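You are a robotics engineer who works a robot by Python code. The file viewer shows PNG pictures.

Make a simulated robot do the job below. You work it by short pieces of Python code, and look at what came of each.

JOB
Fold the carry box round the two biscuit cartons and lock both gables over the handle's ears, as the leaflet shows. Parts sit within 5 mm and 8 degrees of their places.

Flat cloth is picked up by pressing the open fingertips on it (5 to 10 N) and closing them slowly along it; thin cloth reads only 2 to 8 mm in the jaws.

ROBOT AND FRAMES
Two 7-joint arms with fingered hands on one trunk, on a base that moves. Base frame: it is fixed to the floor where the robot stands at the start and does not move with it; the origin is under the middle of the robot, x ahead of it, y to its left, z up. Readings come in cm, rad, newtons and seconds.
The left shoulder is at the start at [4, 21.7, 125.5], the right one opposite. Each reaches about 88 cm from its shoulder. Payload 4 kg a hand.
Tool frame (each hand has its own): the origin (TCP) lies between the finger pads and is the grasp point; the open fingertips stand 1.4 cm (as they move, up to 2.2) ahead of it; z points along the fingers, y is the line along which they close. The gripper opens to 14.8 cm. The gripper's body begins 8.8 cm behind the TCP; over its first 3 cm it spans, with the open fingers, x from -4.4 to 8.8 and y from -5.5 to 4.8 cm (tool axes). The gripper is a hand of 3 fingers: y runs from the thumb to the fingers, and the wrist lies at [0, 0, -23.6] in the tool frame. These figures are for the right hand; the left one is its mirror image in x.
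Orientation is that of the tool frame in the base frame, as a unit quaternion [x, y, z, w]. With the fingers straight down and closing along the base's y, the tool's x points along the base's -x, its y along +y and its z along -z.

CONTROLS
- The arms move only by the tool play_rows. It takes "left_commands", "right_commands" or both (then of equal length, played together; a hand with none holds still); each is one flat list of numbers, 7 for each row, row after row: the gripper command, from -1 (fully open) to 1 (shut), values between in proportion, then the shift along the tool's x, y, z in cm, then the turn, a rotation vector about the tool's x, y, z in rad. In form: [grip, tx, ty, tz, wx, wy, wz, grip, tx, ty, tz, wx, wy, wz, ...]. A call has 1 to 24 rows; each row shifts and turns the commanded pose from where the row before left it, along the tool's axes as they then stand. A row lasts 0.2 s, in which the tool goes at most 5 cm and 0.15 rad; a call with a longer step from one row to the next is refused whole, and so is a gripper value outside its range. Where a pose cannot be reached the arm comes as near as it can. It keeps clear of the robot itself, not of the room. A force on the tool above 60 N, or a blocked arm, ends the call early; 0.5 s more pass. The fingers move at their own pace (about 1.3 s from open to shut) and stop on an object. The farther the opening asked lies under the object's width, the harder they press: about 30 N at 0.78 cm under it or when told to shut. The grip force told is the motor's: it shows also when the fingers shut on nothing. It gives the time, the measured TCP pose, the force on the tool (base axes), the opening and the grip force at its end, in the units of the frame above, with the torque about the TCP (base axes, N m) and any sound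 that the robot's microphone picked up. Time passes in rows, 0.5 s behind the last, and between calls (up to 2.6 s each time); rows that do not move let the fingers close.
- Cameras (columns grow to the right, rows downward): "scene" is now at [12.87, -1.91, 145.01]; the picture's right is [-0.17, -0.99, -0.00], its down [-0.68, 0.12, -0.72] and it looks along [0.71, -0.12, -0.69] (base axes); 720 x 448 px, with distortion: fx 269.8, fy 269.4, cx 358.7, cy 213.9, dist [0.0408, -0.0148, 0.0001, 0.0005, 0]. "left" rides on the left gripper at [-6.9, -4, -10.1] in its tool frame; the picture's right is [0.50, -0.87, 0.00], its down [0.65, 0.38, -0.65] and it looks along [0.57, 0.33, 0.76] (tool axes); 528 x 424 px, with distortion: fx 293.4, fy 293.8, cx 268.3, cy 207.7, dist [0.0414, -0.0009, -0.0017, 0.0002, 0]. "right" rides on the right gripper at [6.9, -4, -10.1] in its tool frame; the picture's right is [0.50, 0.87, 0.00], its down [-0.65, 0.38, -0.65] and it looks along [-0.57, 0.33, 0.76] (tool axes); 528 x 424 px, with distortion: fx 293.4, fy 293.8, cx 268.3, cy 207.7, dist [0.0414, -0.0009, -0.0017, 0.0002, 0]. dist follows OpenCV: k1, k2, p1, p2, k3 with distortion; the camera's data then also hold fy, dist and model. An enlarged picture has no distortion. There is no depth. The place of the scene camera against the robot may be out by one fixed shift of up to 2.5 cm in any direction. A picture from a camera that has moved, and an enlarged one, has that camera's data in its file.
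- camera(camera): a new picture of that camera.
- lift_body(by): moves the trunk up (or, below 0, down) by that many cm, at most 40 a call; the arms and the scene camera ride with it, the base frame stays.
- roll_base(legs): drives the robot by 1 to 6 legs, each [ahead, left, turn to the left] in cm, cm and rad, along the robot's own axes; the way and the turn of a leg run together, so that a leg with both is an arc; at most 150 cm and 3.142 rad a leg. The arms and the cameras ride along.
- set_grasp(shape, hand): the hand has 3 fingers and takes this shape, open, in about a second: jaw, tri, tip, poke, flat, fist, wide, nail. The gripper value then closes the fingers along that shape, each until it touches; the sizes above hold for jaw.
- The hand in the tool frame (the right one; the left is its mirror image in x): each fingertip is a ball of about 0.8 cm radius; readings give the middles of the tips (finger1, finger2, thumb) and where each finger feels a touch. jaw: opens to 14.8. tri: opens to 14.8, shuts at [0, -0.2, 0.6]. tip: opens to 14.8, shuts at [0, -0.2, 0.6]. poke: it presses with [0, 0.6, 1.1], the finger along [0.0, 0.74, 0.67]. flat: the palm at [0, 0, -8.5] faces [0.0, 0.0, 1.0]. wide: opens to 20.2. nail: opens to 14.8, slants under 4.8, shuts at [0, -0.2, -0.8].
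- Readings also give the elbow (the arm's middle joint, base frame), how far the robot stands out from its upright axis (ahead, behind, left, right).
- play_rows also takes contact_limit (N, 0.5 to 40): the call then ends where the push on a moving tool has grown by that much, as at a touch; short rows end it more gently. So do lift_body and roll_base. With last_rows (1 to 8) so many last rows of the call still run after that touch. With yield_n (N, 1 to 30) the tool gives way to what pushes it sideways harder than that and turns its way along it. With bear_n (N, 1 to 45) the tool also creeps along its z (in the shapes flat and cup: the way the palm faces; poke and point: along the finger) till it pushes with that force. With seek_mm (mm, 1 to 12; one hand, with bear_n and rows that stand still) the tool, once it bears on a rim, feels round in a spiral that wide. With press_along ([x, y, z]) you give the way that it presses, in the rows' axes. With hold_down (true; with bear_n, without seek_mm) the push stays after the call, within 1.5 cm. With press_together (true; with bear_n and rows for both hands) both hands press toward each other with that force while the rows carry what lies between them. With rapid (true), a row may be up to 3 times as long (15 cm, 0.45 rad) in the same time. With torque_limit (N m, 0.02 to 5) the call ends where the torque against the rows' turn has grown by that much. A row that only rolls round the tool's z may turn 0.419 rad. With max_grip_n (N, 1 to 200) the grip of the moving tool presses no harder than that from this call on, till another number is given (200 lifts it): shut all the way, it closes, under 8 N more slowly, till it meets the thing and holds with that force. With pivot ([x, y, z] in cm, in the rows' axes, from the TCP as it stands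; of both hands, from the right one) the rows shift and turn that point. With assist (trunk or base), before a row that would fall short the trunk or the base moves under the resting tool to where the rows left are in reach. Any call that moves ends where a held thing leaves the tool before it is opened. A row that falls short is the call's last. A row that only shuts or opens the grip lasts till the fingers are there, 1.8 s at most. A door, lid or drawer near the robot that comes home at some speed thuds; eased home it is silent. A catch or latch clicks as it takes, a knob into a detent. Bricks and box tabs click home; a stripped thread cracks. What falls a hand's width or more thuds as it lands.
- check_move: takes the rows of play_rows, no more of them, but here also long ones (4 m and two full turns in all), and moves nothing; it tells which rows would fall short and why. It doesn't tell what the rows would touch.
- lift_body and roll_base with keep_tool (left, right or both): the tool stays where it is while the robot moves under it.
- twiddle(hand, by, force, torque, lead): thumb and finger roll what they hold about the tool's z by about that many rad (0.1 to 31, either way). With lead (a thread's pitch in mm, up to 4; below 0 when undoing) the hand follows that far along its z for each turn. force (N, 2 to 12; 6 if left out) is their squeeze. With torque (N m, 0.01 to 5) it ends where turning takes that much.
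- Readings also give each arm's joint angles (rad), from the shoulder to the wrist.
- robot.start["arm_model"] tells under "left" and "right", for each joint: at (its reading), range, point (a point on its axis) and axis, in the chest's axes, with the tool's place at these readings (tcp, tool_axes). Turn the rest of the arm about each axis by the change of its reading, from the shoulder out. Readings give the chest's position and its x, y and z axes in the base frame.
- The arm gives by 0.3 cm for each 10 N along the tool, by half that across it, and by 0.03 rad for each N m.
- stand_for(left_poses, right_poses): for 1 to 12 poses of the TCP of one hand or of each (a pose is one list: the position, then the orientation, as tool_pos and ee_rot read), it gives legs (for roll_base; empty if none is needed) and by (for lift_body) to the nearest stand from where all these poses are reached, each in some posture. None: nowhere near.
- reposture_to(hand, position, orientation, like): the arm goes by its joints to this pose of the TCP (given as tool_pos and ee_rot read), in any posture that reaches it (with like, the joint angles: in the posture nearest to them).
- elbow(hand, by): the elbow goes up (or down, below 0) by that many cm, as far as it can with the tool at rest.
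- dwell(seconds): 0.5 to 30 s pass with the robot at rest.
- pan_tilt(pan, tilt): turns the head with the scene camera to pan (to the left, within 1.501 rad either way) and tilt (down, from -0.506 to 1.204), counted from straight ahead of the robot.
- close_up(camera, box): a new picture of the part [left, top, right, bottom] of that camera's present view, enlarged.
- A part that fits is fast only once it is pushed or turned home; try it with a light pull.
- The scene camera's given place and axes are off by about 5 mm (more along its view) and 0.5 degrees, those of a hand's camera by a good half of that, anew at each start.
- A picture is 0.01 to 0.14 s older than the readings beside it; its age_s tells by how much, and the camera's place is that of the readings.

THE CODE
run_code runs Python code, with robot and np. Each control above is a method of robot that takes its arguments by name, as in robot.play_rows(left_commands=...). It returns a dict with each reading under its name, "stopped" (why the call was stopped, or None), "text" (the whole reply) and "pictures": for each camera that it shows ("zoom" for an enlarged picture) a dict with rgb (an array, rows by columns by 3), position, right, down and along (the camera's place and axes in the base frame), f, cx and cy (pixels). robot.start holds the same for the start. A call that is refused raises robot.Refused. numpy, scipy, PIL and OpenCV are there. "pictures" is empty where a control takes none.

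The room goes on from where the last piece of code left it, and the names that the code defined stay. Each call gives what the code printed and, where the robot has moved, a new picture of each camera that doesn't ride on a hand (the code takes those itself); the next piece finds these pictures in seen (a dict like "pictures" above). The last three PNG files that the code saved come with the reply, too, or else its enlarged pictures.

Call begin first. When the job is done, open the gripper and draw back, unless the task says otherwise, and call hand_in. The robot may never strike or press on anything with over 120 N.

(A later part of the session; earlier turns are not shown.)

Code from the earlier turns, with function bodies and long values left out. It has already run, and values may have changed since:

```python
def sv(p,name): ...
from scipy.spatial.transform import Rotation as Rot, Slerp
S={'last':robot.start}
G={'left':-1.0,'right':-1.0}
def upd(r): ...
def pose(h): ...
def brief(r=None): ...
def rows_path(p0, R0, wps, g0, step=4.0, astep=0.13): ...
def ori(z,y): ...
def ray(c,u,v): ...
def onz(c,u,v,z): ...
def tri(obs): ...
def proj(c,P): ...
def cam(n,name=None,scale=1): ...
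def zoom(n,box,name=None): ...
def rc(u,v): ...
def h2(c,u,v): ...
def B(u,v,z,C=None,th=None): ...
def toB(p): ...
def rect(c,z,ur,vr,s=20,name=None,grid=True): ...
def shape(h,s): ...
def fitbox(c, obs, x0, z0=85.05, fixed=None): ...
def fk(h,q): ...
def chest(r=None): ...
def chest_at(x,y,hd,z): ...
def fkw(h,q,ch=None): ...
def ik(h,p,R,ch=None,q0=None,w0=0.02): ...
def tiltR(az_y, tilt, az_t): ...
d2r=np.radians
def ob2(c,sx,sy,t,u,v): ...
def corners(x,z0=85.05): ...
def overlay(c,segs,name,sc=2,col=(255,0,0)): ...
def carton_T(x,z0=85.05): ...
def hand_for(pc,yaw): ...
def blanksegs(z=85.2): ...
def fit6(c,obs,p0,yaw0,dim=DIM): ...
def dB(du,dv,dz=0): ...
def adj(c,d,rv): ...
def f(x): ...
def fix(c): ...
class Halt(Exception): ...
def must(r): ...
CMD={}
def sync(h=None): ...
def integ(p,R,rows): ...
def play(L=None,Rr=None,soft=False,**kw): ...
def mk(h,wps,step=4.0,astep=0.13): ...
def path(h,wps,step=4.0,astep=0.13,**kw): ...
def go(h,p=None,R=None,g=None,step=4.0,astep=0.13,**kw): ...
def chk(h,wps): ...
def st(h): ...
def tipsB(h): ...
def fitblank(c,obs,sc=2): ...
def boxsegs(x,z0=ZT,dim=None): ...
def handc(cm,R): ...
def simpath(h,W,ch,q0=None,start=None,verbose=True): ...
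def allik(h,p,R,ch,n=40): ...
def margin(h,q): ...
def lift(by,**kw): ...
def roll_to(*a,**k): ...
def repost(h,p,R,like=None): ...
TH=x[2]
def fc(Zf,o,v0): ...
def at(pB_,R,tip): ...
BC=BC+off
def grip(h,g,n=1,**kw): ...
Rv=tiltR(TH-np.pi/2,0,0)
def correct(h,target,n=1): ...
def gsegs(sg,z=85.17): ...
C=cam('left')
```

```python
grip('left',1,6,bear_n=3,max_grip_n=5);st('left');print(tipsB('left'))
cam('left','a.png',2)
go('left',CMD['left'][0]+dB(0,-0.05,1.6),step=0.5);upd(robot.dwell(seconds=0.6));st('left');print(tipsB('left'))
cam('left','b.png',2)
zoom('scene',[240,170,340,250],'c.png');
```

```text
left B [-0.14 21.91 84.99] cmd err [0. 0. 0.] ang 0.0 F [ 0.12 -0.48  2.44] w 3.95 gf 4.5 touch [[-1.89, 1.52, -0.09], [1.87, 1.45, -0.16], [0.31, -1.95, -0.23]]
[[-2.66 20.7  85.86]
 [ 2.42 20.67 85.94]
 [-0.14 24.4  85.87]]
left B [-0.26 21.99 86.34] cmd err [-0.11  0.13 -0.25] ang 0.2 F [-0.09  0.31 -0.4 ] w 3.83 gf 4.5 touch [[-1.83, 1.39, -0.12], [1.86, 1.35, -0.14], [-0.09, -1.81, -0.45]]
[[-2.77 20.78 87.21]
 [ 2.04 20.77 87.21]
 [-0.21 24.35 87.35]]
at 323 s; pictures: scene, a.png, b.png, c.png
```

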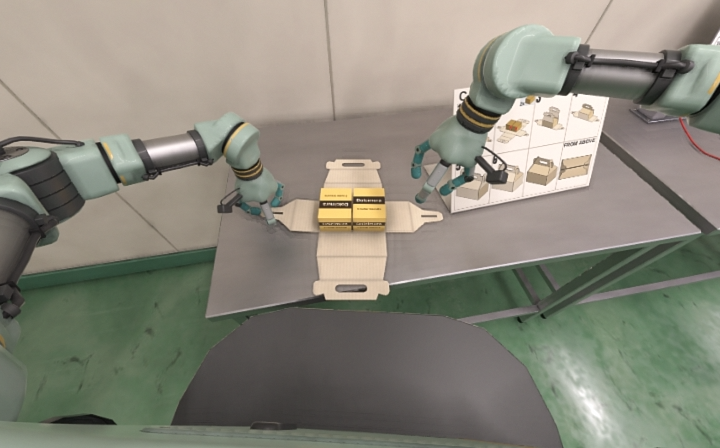

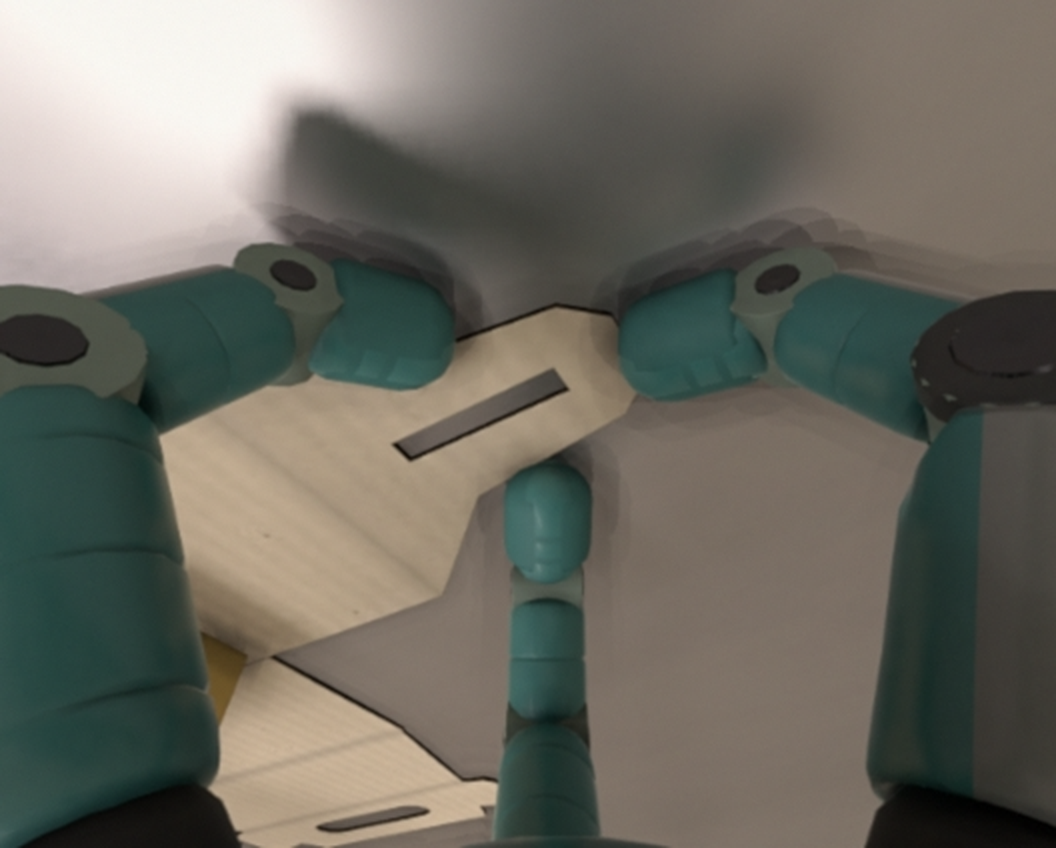

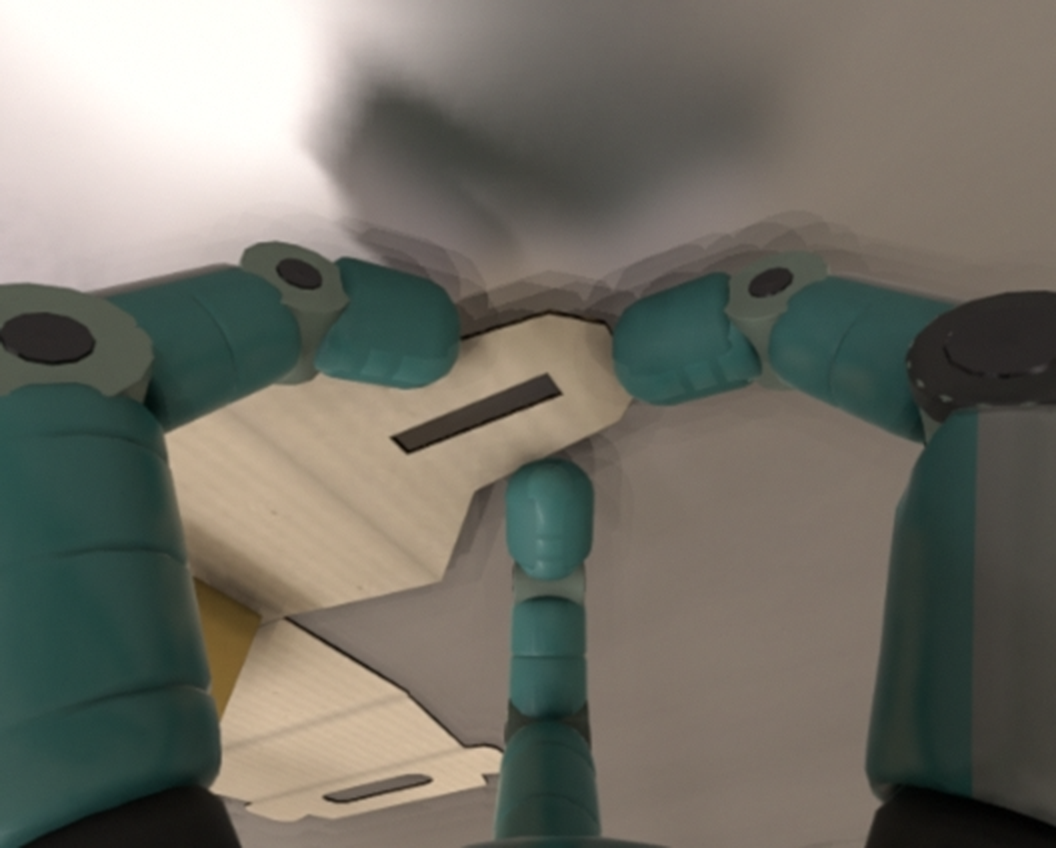

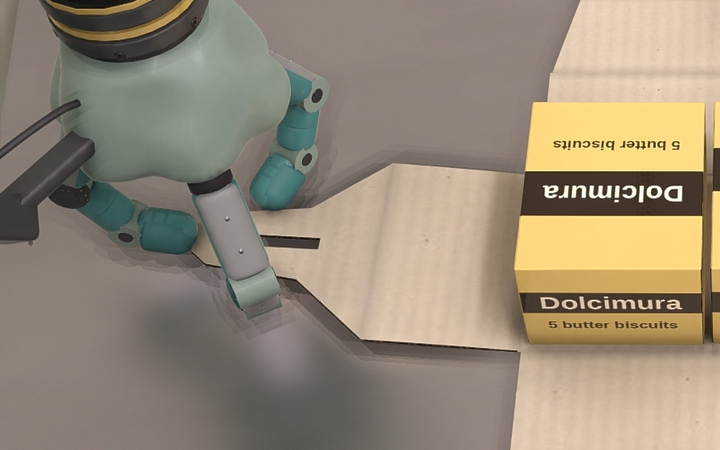

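```python
def U(): return dB(1,0,0)
def V(): return dB(0,1,0)
UP=np.array([0,0,1.])
def swing(p,R,c,axis,ang,n,rot=1.0):
    out=[]
    for i in range(1,n+1):
        Q=Rot.from_rotvec(axis*ang*i/n);out.append((c+Q.apply(p-c),Rot.from_rotvec(axis*ang*rot*i/n)*R))
    return out
p0,R0=CMD['left']
W=swing(p0,R0,B(0,8.55,85.1),U(),d2r(24),8)
chk('left',W)
path('left',W,step=1,contact_limit=4);upd(robot.dwell(seconds=1.5));st('left');print(tipsB('left'),S['last']['left_moment'])
zoom('scene',[240,150,360,250],'a.png')
grip('left',0.0,4);upd(robot.dwell(seconds=1));st('left')
zoom('scene',[240,150,360,250],'b.png');cam('left','c.png',2);
```

```text
every row is in reach
left B [-0.15 20.18 91.43] cmd err [-0.01  0.08 -0.44] ang 0.3 F [-0.1   0.2  -0.99] w 3.78 gf 5.5 touch [[-1.77, 1.37, -0.08], [1.83, 1.38, -0.04], [0.05, -1.73, -0.52]]
[[-2.67 18.72 91.73]
 [ 2.14 18.71 91.71]
 [-0.1  21.92 93.31]] [0.02, -0.02, 0.02]
left B [-0.15 20.18 91.46] cmd err [-0.01  0.08 -0.41] ang 0.3 F [-0.11  0.    0.23] w 7.31 gf 0.1 touch None
at 331 s; pictures: scene, a.png, b.png, c.png
```

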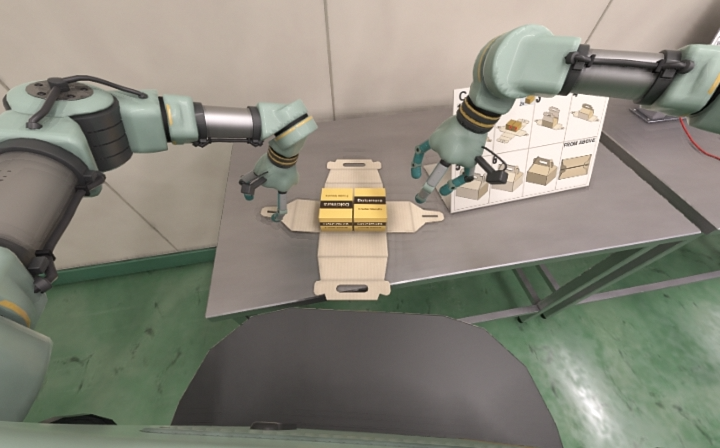

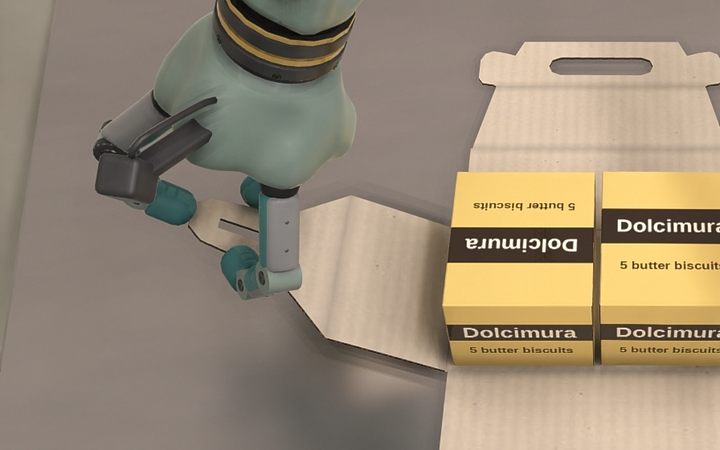

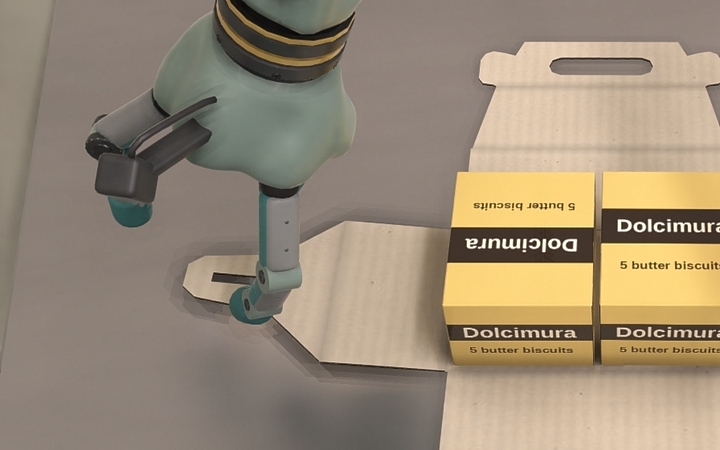

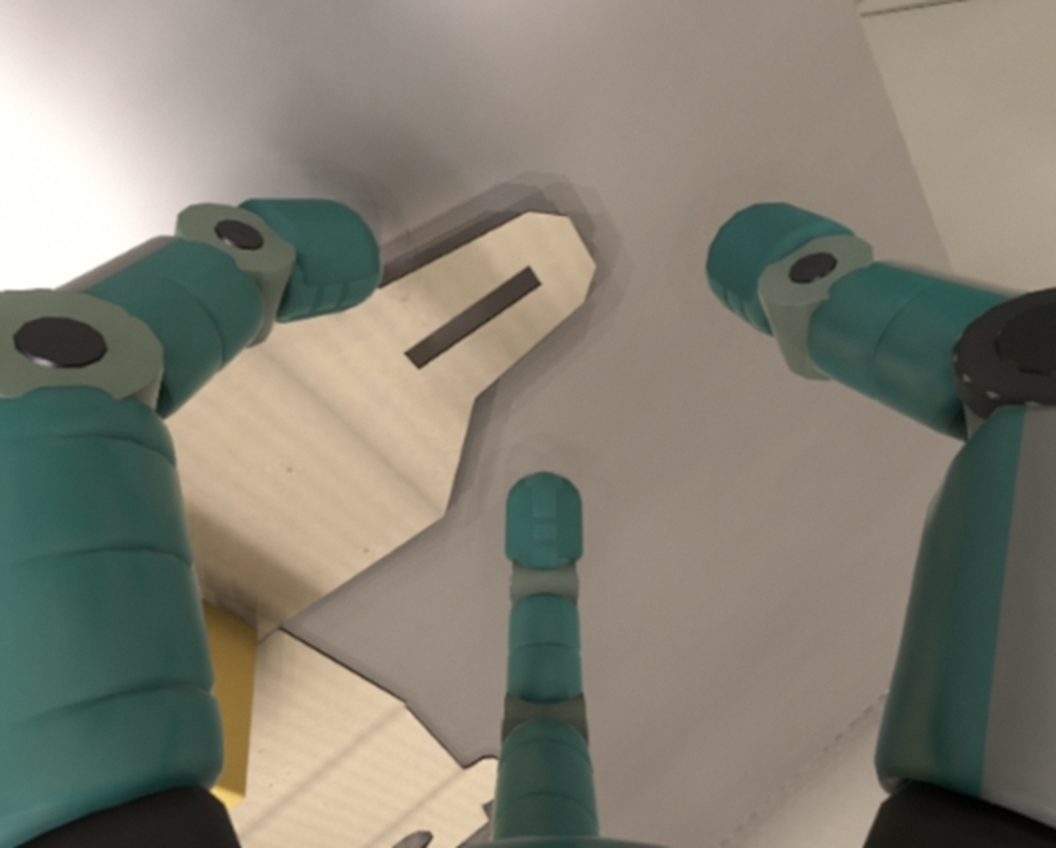

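```python
Cw=cam('left');Zs=fix(zoom('scene',[240,150,360,250]))
print(toB(tri([h2(Cw,404,353),(Zs,254,273)])[0]) if False else '')
for nm_,a,b in(('gable crease far',(445,515),(343,222)),('slot out far',(541,284),(214,273)),('slot out near',(528,266),(211,281)),('base far corner',(280,628),(461,231))):
    p,e=tri([h2(Cw,*a),(Zs,*b)]);print(nm_,toB(p),e)
go('left',CMD['left'][0]+dB(0,2,6),step=2)
go('left',B(2,24,102),tiltR(TH-np.pi/2,0,0),step=3)
Z=fix(zoom('scene',[250,150,455,305]));overlay(Z,blanksegs()+gsegs(1)+gsegs(-1),'b.png')
```

```text
gable crease far [ 5.15 15.25 85.99] [0.01, 0.01]
slot out far [ 0.24 22.11 86.91] [0.22, 0.22]
slot out near [-0.59 22.02 87.24] [0.21, 0.21]
base far corner [ 5.15  8.08 85.2 ] [0.03, 0.03]
at 334 s; pictures: scene, b.png
```

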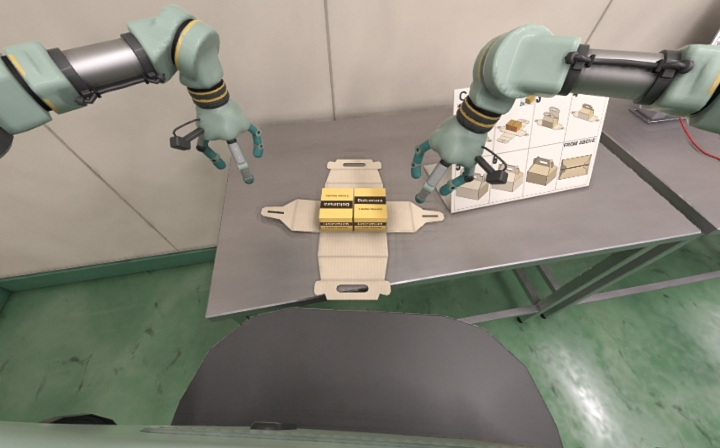

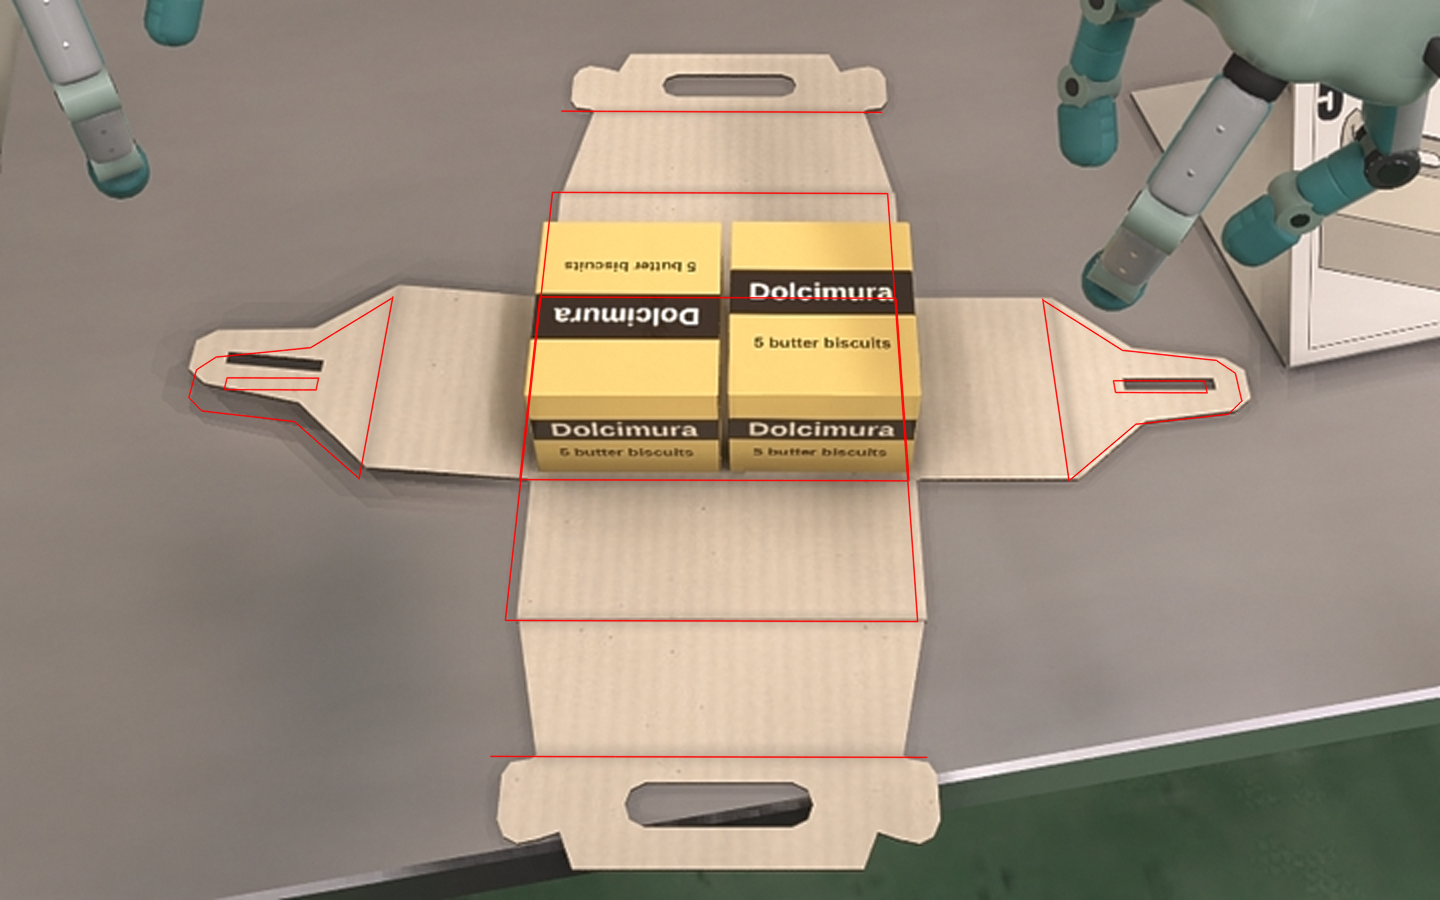

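```python
BC=BC+dB(0,-0.4,0)
RFar=tiltR(TH+np.pi,0,0);RHold=tiltR(TH+np.pi/2,0,0)
pF=B(21.7,0,85)
WL=[(pF+[0,0,8],RFar),(pF,RFar)]+swing(pF,RFar,B(5.16,0,85.1),-V(),d2r(60),3)
WR=[(B(0,-13.3,95),RHold),(B(0,-13.3,86.5),RHold)]
for x,y,hd,z in[(18.5,-18,-35,120),(18.5,-16,-40,122)]:
    ch=chest_at(x,y,d2r(hd),z);print(x,y,hd,z)
    simpath('left',WL,ch,start=pose('left'));simpath('right',WR,ch,start=pose('right'))
```

```text
18.5 -18 -35 120
    [ 1.54  0.82 -1.64  1.12 -2.1   1.78  0.21] 0.0 elb [ 70.4    2.35 119.07]
    [ 1.37  0.78 -1.61  1.04 -2.09  1.62  0.25] 0.0 elb [ 70.12   1.3  114.61]
    [ 1.41  0.99 -1.57  1.61 -2.43  1.54  0.7 ] 0.0 elb [ 68.88   8.62 116.57]
    [ 1.63  1.09 -1.87  2.04 -2.83  1.54  1.15] 0.0 elb [ 67.81  12.02 120.35]
    [ 2.18  0.87 -2.54  2.24 -2.83  1.5   1.63] 5.1 elb [ 67.26   7.16 132.38]
    [ 1.67 -0.32 -1.79  1.11  2.28 -1.66 -0.13] 0.0 elb [ 44.97 -45.23 122.95]
    [ 1.5  -0.34 -1.86  1.05  2.11 -1.55 -0.19] 0.0 elb [ 45.1  -44.5  117.12]
18.5 -16 -40 122
    [ 1.5   0.91 -1.65  1.18 -2.09  1.73  0.29] 0.0 elb [ 71.63   3.3  120.22]
    [ 1.33  0.87 -1.61  1.09 -2.06  1.56  0.33] 0.0 elb [ 71.31   2.01 115.92]
    [ 1.37  1.07 -1.59  1.64 -2.45  1.49  0.79] 0.0 elb [ 70.22   8.94 118.08]
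    [ 1.82  1.1  -2.2   2.06 -2.83  1.44  1.37] 0.0 elb [ 69.77  10.63 124.92]
    [ 2.15  0.92 -2.54  2.24 -2.83  1.56  1.62] 5.9 elb [ 69.45   6.4  132.85]
    [ 1.48 -0.37 -1.57  1.03  2.08 -1.88 -0.12] 0.2 elb [ 42.98 -43.65 119.25]
    [ 1.28 -0.37 -1.57  0.98  1.85 -1.8  -0.2 ] 0.5 elb [ 42.02 -42.85 112.69]
at 334 s; pictures: none, as the robot has not moved
```

```python
for x,y,hd,z in[(18.5,-15,-30,121),(18.8,-14,-33,121)]:
    ch=chest_at(x,y,d2r(hd),z);print(x,y,hd,z)
    q,e=ik('left',*WL[0],ch,q0=[1.5,0.8,-1.6,1.1,2.3,-1.8,-1.3]);print(q,e)
    simpath('left',WL+swing(pF,RFar,B(5.16,0,85.1),-V(),d2r(80),1),ch,q0=q);simpath('right',WR,ch,start=pose('right'))
print(S['last']['left_joint angles'],S['last']['right_joint angles'],S['last']['chest position'])
```

```text
18.5 -15 -30 121
[ 1.47  0.58 -1.52  0.91  2.09 -1.84 -1.86] 0.00026918019551849603
    [ 1.47  0.58 -1.52  0.91  2.09 -1.84 -1.86] 0.0 elb [ 69.14   1.15 118.11]
    [ 1.34  0.53 -1.51  0.8   1.97 -1.67 -1.99] 0.0 elb [ 68.46  -0.31 113.76]
    [ 1.39  0.77 -1.54  1.46  1.59 -1.56 -1.56] 0.0 elb [ 68.36   8.43 116.07]
    [ 1.37  0.89 -1.55  1.91  1.23 -1.68 -1.14] 0.0 elb [ 67.38  12.64 116.3 ]
    [ 1.28  0.92 -1.58  2.24  0.93 -2.04 -0.75] 0.0 elb [ 66.62  13.75 114.01]
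    [ 1.03  0.86 -1.59  2.41  0.63 -2.51 -0.49] 0.0 elb [ 64.87  12.99 107.53]
    [ 1.66 -0.15 -1.81  1.25  2.23 -1.63 -0.09] 0.0 elb [ 45.93 -46.12 123.78]
    [ 1.5  -0.17 -1.87  1.18  2.06 -1.52 -0.15] 0.0 elb [ 46.09 -45.39 117.83]
18.8 -14 -33 121
[ 1.47  0.66 -1.54  0.99  2.1  -1.83 -1.8 ] 0.00015762124598545308
    [ 1.47  0.66 -1.54  0.99  2.1  -1.83 -1.8 ] 0.0 elb [ 70.34   2.37 118.32]
    [ 1.34  0.61 -1.53  0.9   1.98 -1.66 -1.92] 0.0 elb [ 69.73   1.07 113.98]
    [ 1.39  0.83 -1.55  1.51  1.59 -1.56 -1.51] 0.0 elb [ 69.52   8.94 116.33]
    [ 1.38  0.94 -1.56  1.95  1.24 -1.71 -1.09] 0.0 elb [ 68.63  12.74 116.63]
    [ 1.28  0.95 -1.6   2.28  0.97 -2.1  -0.68] 0.0 elb [ 68.07  13.39 114.39]
    [ 1.    0.88 -1.57  2.44  0.71 -2.63 -0.4 ] 0.0 elb [ 66.18  12.38 107.21]
    [ 1.65 -0.19 -1.8   1.21  2.23 -1.64 -0.14] 0.0 elb [ 45.04 -45.16 123.52]
    [ 1.49 -0.21 -1.86  1.14  2.07 -1.54 -0.2 ] 0.0 elb [ 45.18 -44.39 117.6 ]
[1.58, 0.771, -1.607, 1.527, -2.168, 1.864, 1.778] [1.672, 0.66, -1.723, 1.803, 2.173, -1.461, -0.082] [14.54, -8.12, 126.24]
at 334 s; pictures: none, as the robot has not moved
```

```python
go('left',B(-6,28,110),step=3)
pl=B(-4,26,110)
q,e=ik('left',pl,RFar,q0=[1.6,0.8,-1.6,1.6,2.2,-1.9,-1.5]);print(q,e)
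repost('left',pl,RFar,q)
go('right',B(-3,-15,101),RHold,g=0.6,step=3)
lift(-5,keep_tool='both')
roll_to(18.5,-15,d2r(-30),keep_tool='both');st('left');st('right');print(S['last']['left_joint angles'],S['last']['right_joint angles'],S['last']['chest position'])
upd(robot.pan_tilt(pan=0.5,tilt=0.85));
```

```text
[ 1.75  0.89 -1.6   1.73  2.38 -2.04 -1.56] 6.173940586254954e-06
None [1.763, 0.904, -1.614, 1.765, 2.375, -2.025, -1.555]
[18.08, -14.94, -0.521] None
left B [ -4.33  26.28 109.85] cmd err [0. 0. 0.] ang 0.0 F [-0.1 -0.3  0. ] w 7.29 gf 0.1 touch None
right B [ -3.03 -14.77 101.36] cmd err [0. 0. 0.] ang 0.0 F [0.1 0.1 0.2] w 2.92 gf 0.0 touch None
[2.096, 1.588, -1.644, 2.08, 2.845, -2.581, -1.18] [1.798, -0.045, -1.761, 1.459, 2.328, -1.679, 0.023] [18.81, -15.0, 121.38]
at 353 s; pictures: scene
```

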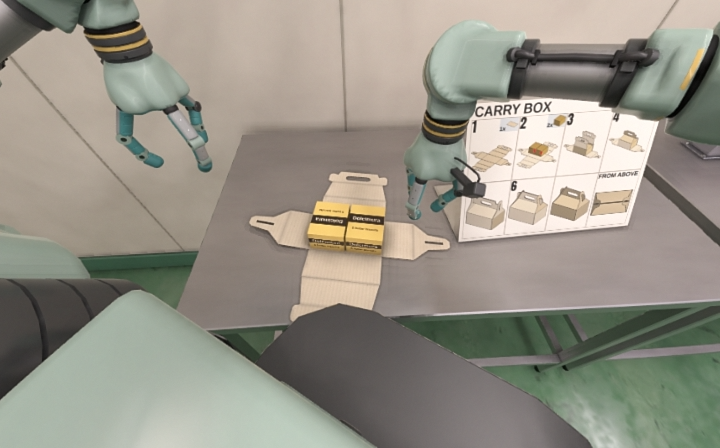

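```python
def hsegs(sg,z=85.17):
    pts=[(18.13,7.21),(18.3,8.0),(18.65,8.45),(21.15,8.45),(21.73,7.75),(21.28,6.1),(22.65,5.45)]
    pts=pts+[(a,-b) for a,b in pts[::-1]]
    L=[(B(sg*a[0],a[1],z),B(sg*b[0],b[1],z)) for a,b in zip(pts[:-1],pts[1:])]
    q=[(19.3,2.8),(20.17,3.55),(21.03,2.8),(21.03,-2.8),(20.17,-3.55),(19.3,-2.8),(19.3,2.8)]
    return L+[(B(sg*a[0],a[1],z),B(sg*b[0],b[1],z)) for a,b in zip(q[:-1],q[1:])]
chk('left',[(B(15,10,100),RFar),(B(21.3,0,90),RFar),(B(21.3,0,85),RFar)])
path('left',[(B(15,10,100),RFar,0.55),(B(21.3,0,90),RFar)],step=3);go('left',B(21.3,0,87),step=1);upd(robot.dwell(seconds=.6));st('left');print(tipsB('left'))
C23=cam('left');overlay(C23,hsegs(1)+blanksegs(),'a.png')
go('right',B(0,-13.3,89),step=2.5,contact_limit=3);st('right');print(tipsB('right'))
C24=cam('right');overlay(C24,gsegs(-1)+blanksegs()+hsegs(1),'b.png')
```

```text
every row is in reach
left B [21.6  -0.19 87.17] cmd err [ 0.3  -0.19  0.17] ang 0.4 F [-0.07 -0.21  0.13] w 3.24 gf 0.1 touch None
[[20.37  1.92 88.06]
 [20.47 -2.29 87.94]
 [24.05 -0.19 87.92]]
right B [  0.2  -13.47  88.96] cmd err [ 0.2  -0.17 -0.04] ang 0.2 F [-0.7  0.1 -1.5] w 2.92 gf 0.0 touch None
[[ -1.68 -12.43  88.43]
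 [  2.06 -12.31  88.44]
 [  0.18 -15.82  88.41]]
at 364 s; pictures: scene, a.png, b.png
```

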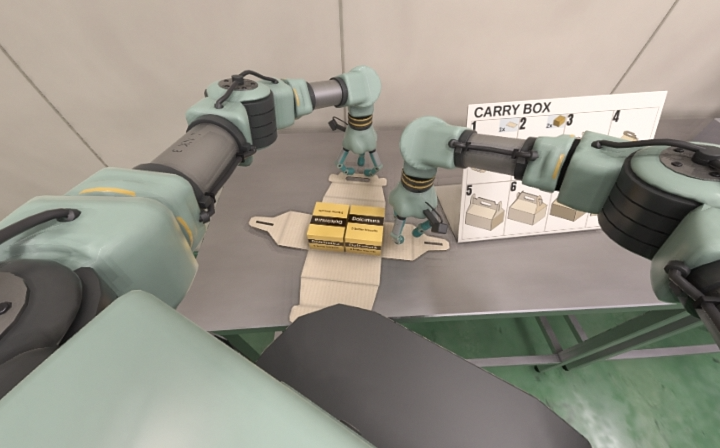

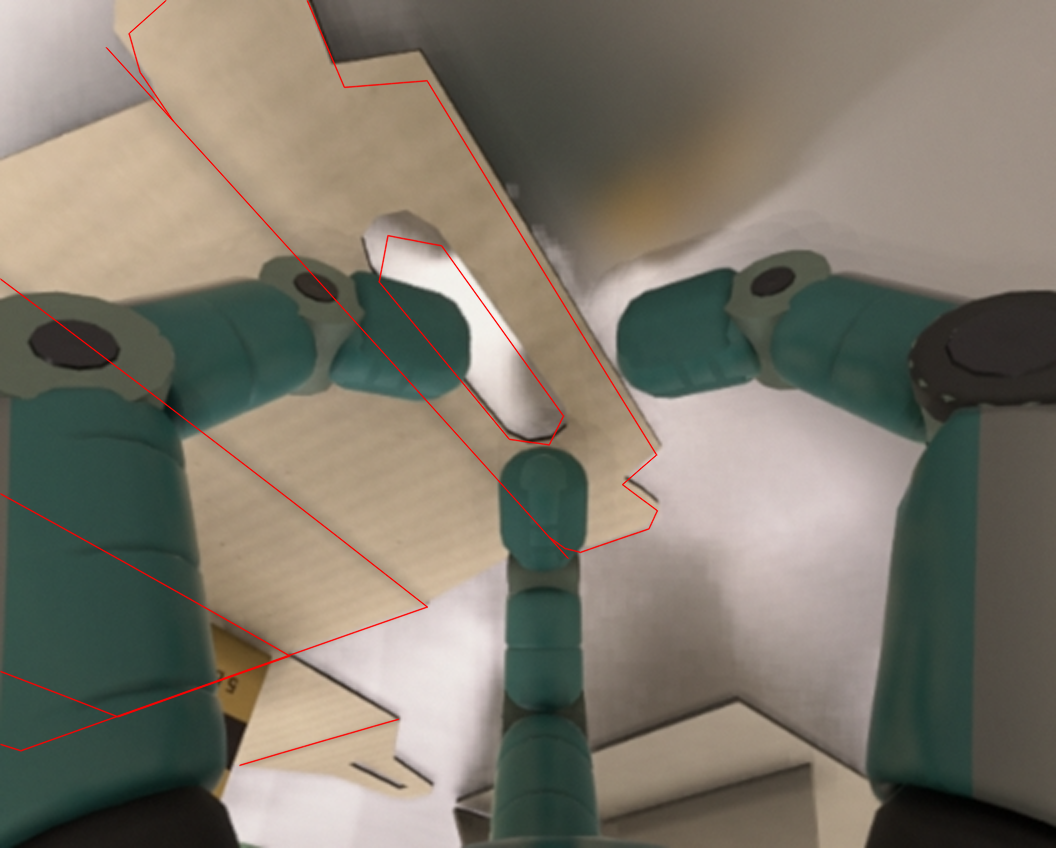

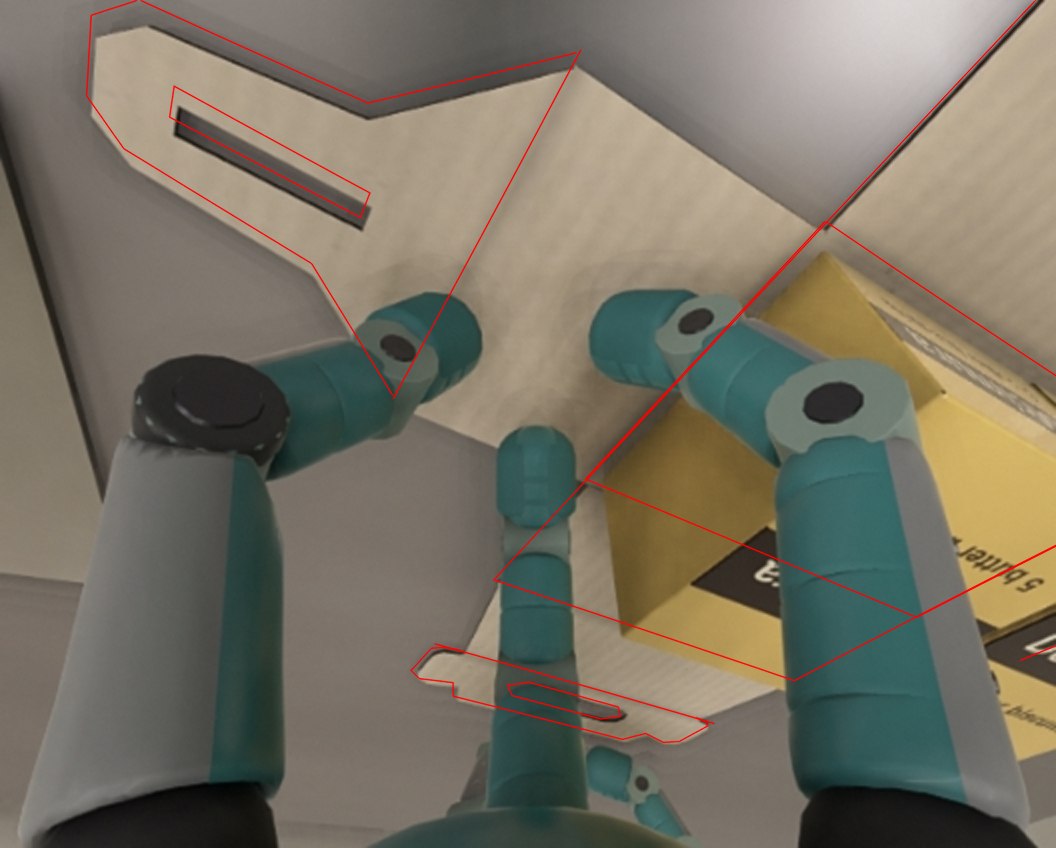

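```python
def toolcam(c,h,P=None):
    p,R=P or pose(h);c=dict(c);c['position']=R.inv().apply(np.array(c['position'])-p)
    for k in('right','down','along'): c[k]=R.inv().apply(np.array(c[k],float))
    return c
C23=cam('left');LT=toolcam(C23,'left');print(LT['position'],LT['along'])
for u,v in[(392,446),(410,461),(553,369),(568,388),(556,304),(477,497)]: print(onz(*h2(LT,u,v),-0.2))
print('now')
for nm_,u,v in[('top L',420,51),('top R',660,447),('hole out L',440,233),('hole out R',562,412),('hole in L',375,280),('hole in R',505,432)]: print(nm_,toB(onz(*h2(C23,u,v),85.17)))
```

```text
[ -6.78  -4.02 -10.09] [0.57 0.33 0.76]
[-0.28  3.63 -0.2 ]
[ 0.32  3.58 -0.2 ]
[-0.33 -0.68 -0.2 ]
[ 0.27 -0.71 -0.2 ]
[-1.64 -1.47 -0.2 ]
[ 2.19  2.93 -0.2 ]
now
top L [22.83  5.87 85.17]
top R [22.87 -5.23 85.17]
hole out L [21.18  3.04 85.17]
hole out R [21.07 -2.67 85.17]
hole in L [19.26  2.88 85.17]
hole in R [19.35 -2.52 85.17]
at 364 s; pictures: none, as the robot has not moved
```

```python
go('right',B(0,-13.3,86.9),step=0.7,contact_limit=3)
grip('right',G['right'],6,bear_n=8,hold_down=True);st('right')
sync('left');go('left',B(21.4,0.3,85.7),step=0.5);upd(robot.dwell(seconds=.6));st('left');print(tipsB('left'))
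```

```text
right B [  0.33 -13.31  86.82] cmd err [0. 0. 0.] ang 0.0 F [-1.54  0.01  6.44] w 2.99 gf 0.1 touch [[1.84, 1.08, 1.48], [-1.75, 1.07, 1.45], [-0.05, -2.4, 1.46]]
left B [21.6   0.48 86.  ] cmd err [0.2  0.18 0.3 ] ang 0.0 F [-0.03 -0.03 -0.38] w 3.24 gf 0.1 touch None
[[20.37  2.59 86.89]
 [20.48 -1.62 86.77]
 [24.06  0.48 86.75]]
at 369 s; pictures: scene
```

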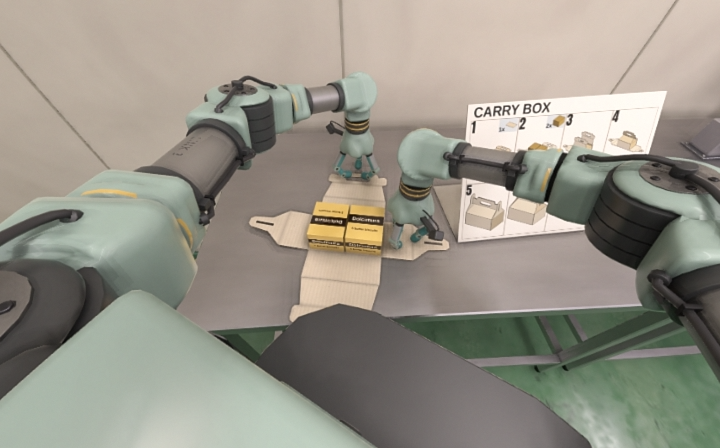

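```python
go('left',CMD['left'][0]+dB(-0.27,-0.12,-0.45),step=0.2);upd(robot.dwell(seconds=.6));st('left');print(tipsB('left'))
grip('left',G['left'],6,bear_n=3);st('left');print(tipsB('left'));st('right')
cam('left','a.png',2);
```

```text
left B [21.22  0.44 85.44] cmd err [0.09 0.26 0.19] ang 0.0 F [0.1  0.27 0.2 ] w 3.24 gf 0.1 touch None
[[20.    2.56 86.33]
 [20.1  -1.65 86.21]
 [23.68  0.45 86.19]]
left B [21.14  0.52 84.97] cmd err [0. 0. 0.] ang 0.0 F [0.15 0.13 1.78] w 3.34 gf 0.1 touch [[-1.62, 1.21, -0.11], [1.7, 1.08, -0.13], [0.08, -2.44, -0.07]]
[[19.91  2.64 85.85]
 [19.94 -1.54 85.85]
 [23.59  0.52 85.73]]
right B [  0.3  -13.29  86.61] cmd err [-0.03  0.02 -0.21] ang 0.3 F [0.45 0.66 7.57] w 2.95 gf 0.1 touch [[1.91, 1.11, 1.52], [-1.97, 0.95, 1.49], None]
at 373 s; pictures: scene, a.png
```

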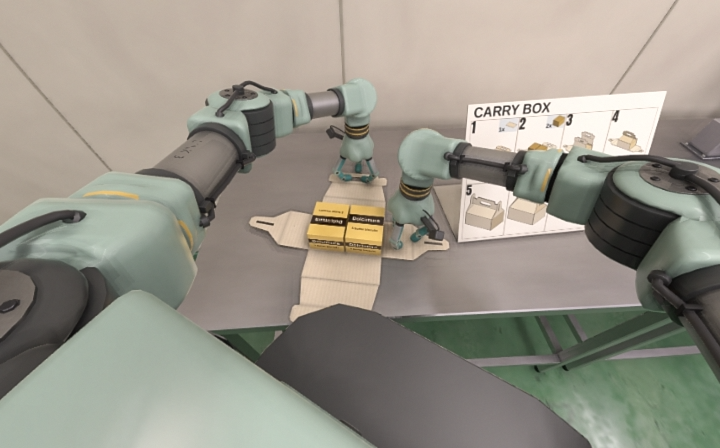

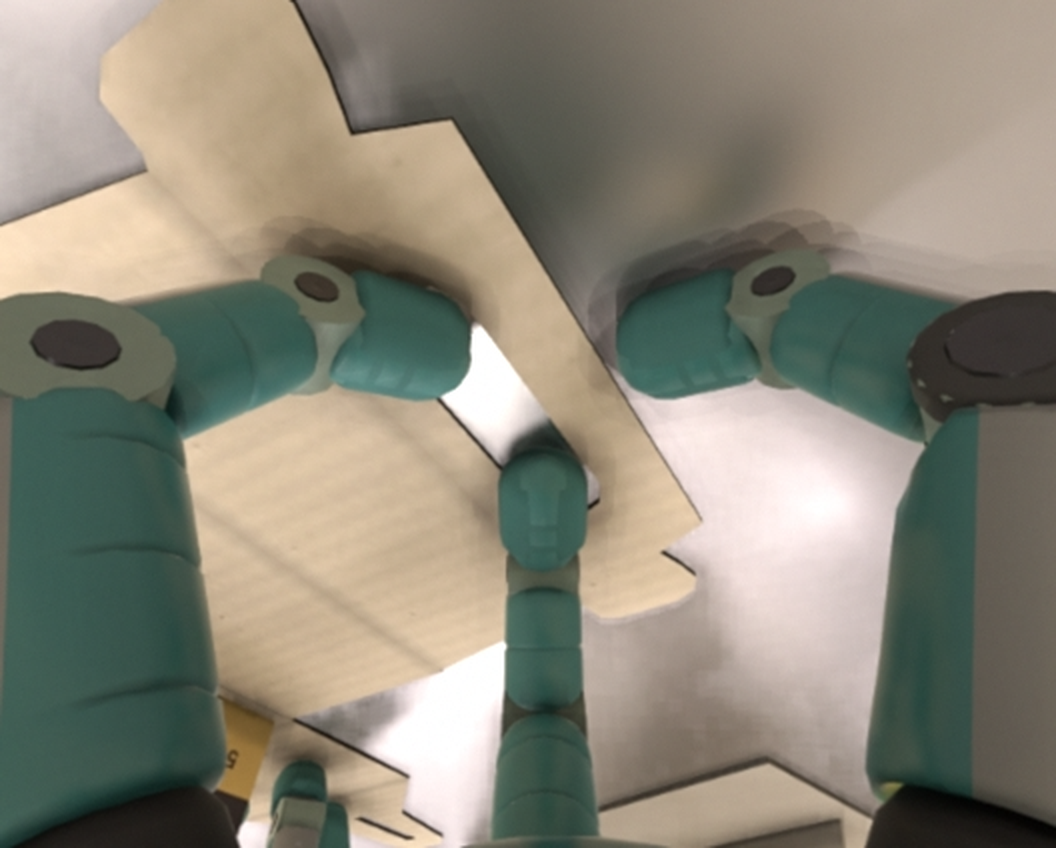

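```python
go('left',CMD['left'][0]+dB(0.25,0,0),step=0.1,bear_n=3)
grip('left',1,6,bear_n=3,max_grip_n=6);st('left');print(tipsB('left'))
go('left',CMD['left'][0]+dB(-0.05,0,1.8),step=0.5);upd(robot.dwell(seconds=0.6));st('left');print(tipsB('left'));st('right')
cam('left','a.png',2);zoom('scene',[290,120,430,260],'b.png');
```

```text
left B [21.37  0.37 85.03] cmd err [0. 0. 0.] ang 0.0 F [-3.22 -2.07  3.93] w 1.7 gf 6.1 touch [None, [0.48, 0.29, 0.03], [-0.2, -1.27, -0.02]]
[[20.26  2.37 85.78]
 [20.55 -0.31 85.74]
 [23.18  0.44 85.73]]
left B [21.3   0.52 86.61] cmd err [-0.02  0.14 -0.22] ang 0.1 F [-1.96 -0.62 -0.85] w 1.57 gf 5.7 touch [None, [0.42, 0.36, -0.02], [-0.31, -1.2, -0.15]]
[[20.6   1.96 87.71]
 [20.34 -0.17 87.32]
 [22.96  0.59 87.4 ]]
right B [  0.25 -13.31  86.59] cmd err [-0.08 -0.   -0.23] ang 0.2 F [-1.06 -0.7   8.28] w 2.98 gf 0.0 touch [[1.7, 1.09, 1.61], None, [-0.14, -2.5, 1.56]]
at 378 s; pictures: scene, a.png, b.png
```

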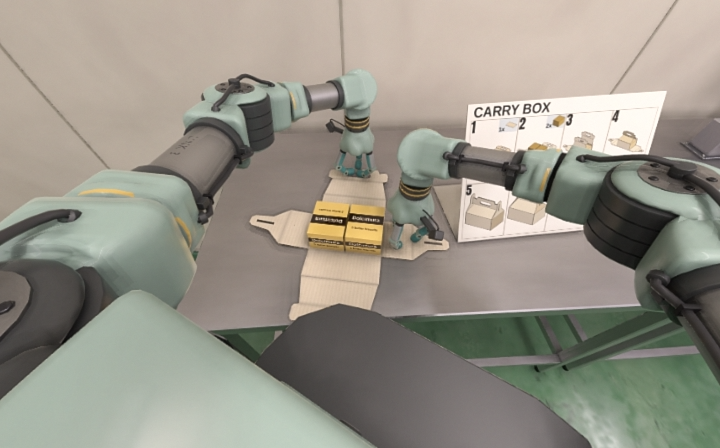

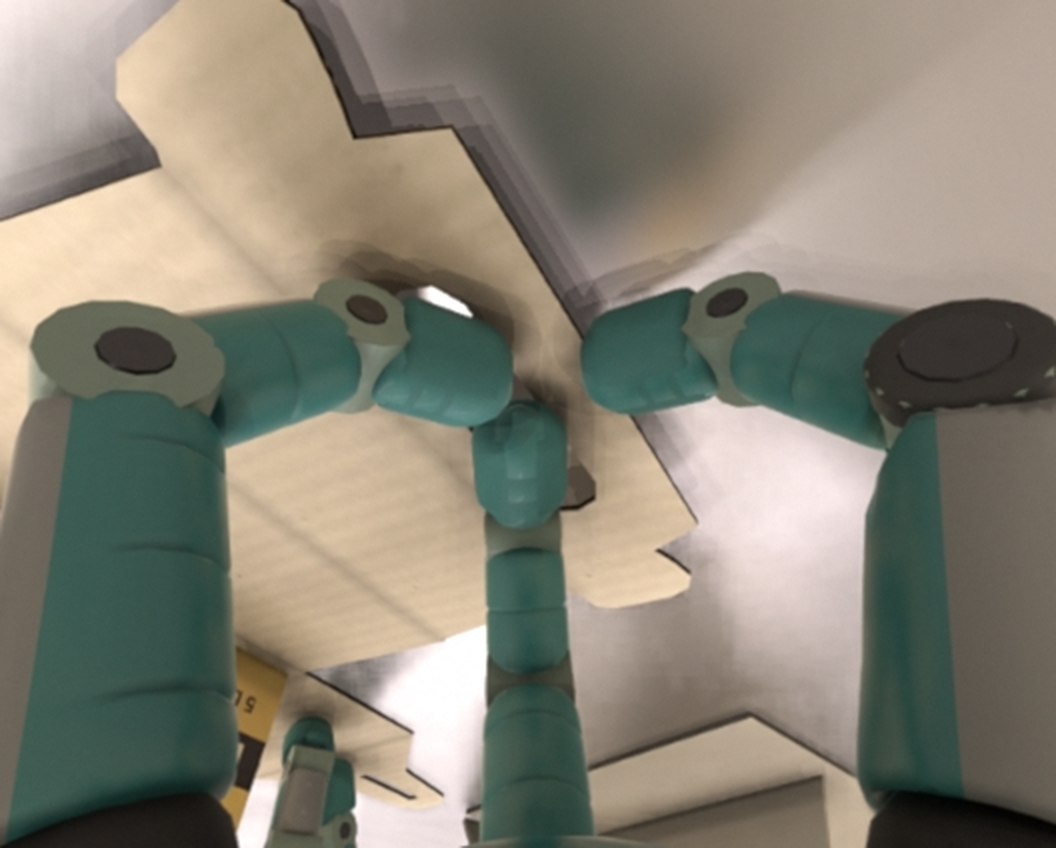

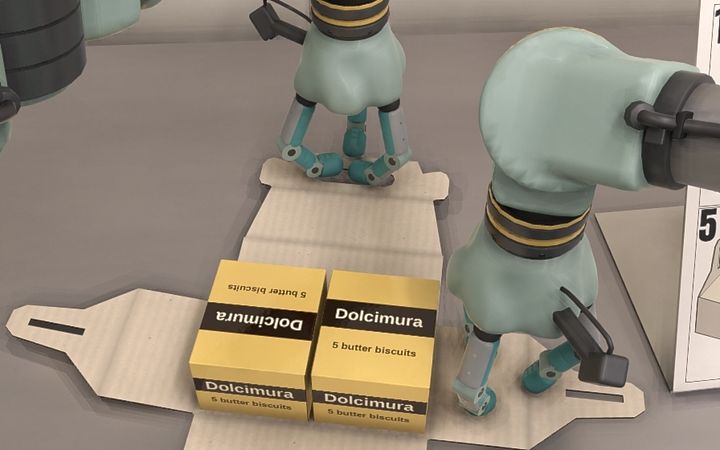

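```python
HC=B(5.3,0.5,85.1)
def farpose(psi,rad,lead):
    Q=Rot.from_rotvec(-V()*psi);R=Rot.from_rotvec(-V()*(psi+lead))*RFar
    return HC+Q.apply(U()*rad)-R.apply([0,-0.42,-0.15]),R
rad=16.3
for a0,a1 in((6,16),(16,28),(28,40)):
    W=[farpose(d2r(a),rad,d2r(min(6,0.3*a-4))) for a in np.linspace(a0,a1,5)[1:]]
    path('left',W,step=0.8,astep=0.06,contact_limit=5);upd(robot.dwell(seconds=0.8));st('left')
    F=np.array(S['last']['left_mean force']);er=Rot.from_rotvec(-V()*d2r(a1)).apply(U());fr=F@er;print('radial',round(fr,2),'tang',round(F@np.cross(-V(),er),2))
    rad+=np.clip(fr*0.06,-0.15,0.15)
    if S['last']['left_grip_width']<1.0: break
st('right');zoom('scene',[270,80,450,260],'b.png');cam('left','a.png',2);
```

```text
left B [20.71  0.69 89.28] cmd err [ 0.1   0.19 -0.05] ang 0.4 F [ 2.3   0.28 -0.18] w 1.59 gf 5.8 touch [None, [0.44, 0.28, -0.02], [0.0, -1.29, -0.15]]
radial 2.1 tang -0.79
left B [19.48  0.55 92.27] cmd err [-0.05  0.05 -0.19] ang 0.7 F [-2.24 -2.18 -1.56] w 1.49 gf 7.0 touch [None, [0.25, 0.26, -0.07], [0.14, -1.3, 0.01]]
radial -2.41 tang -0.49
left B [17.75  0.59 95.08] cmd err [ 0.16  0.09 -0.08] ang 0.4 F [ 0.79  0.46 -0.21] w 1.46 gf 6.0 touch [None, [0.35, 0.26, 0.0], [0.12, -1.25, 0.06]]
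radial 0.41 tang -0.62
right B [  0.28 -13.25  86.6 ] cmd err [-0.05  0.06 -0.22] ang 0.1 F [ 0.68 -0.33  7.49] w 3.04 gf 0.1 touch [[1.83, 1.11, 1.55], [-1.94, 1.04, 1.58], [0.02, -2.49, 1.49]]
at 387 s; pictures: scene, b.png, a.png
```

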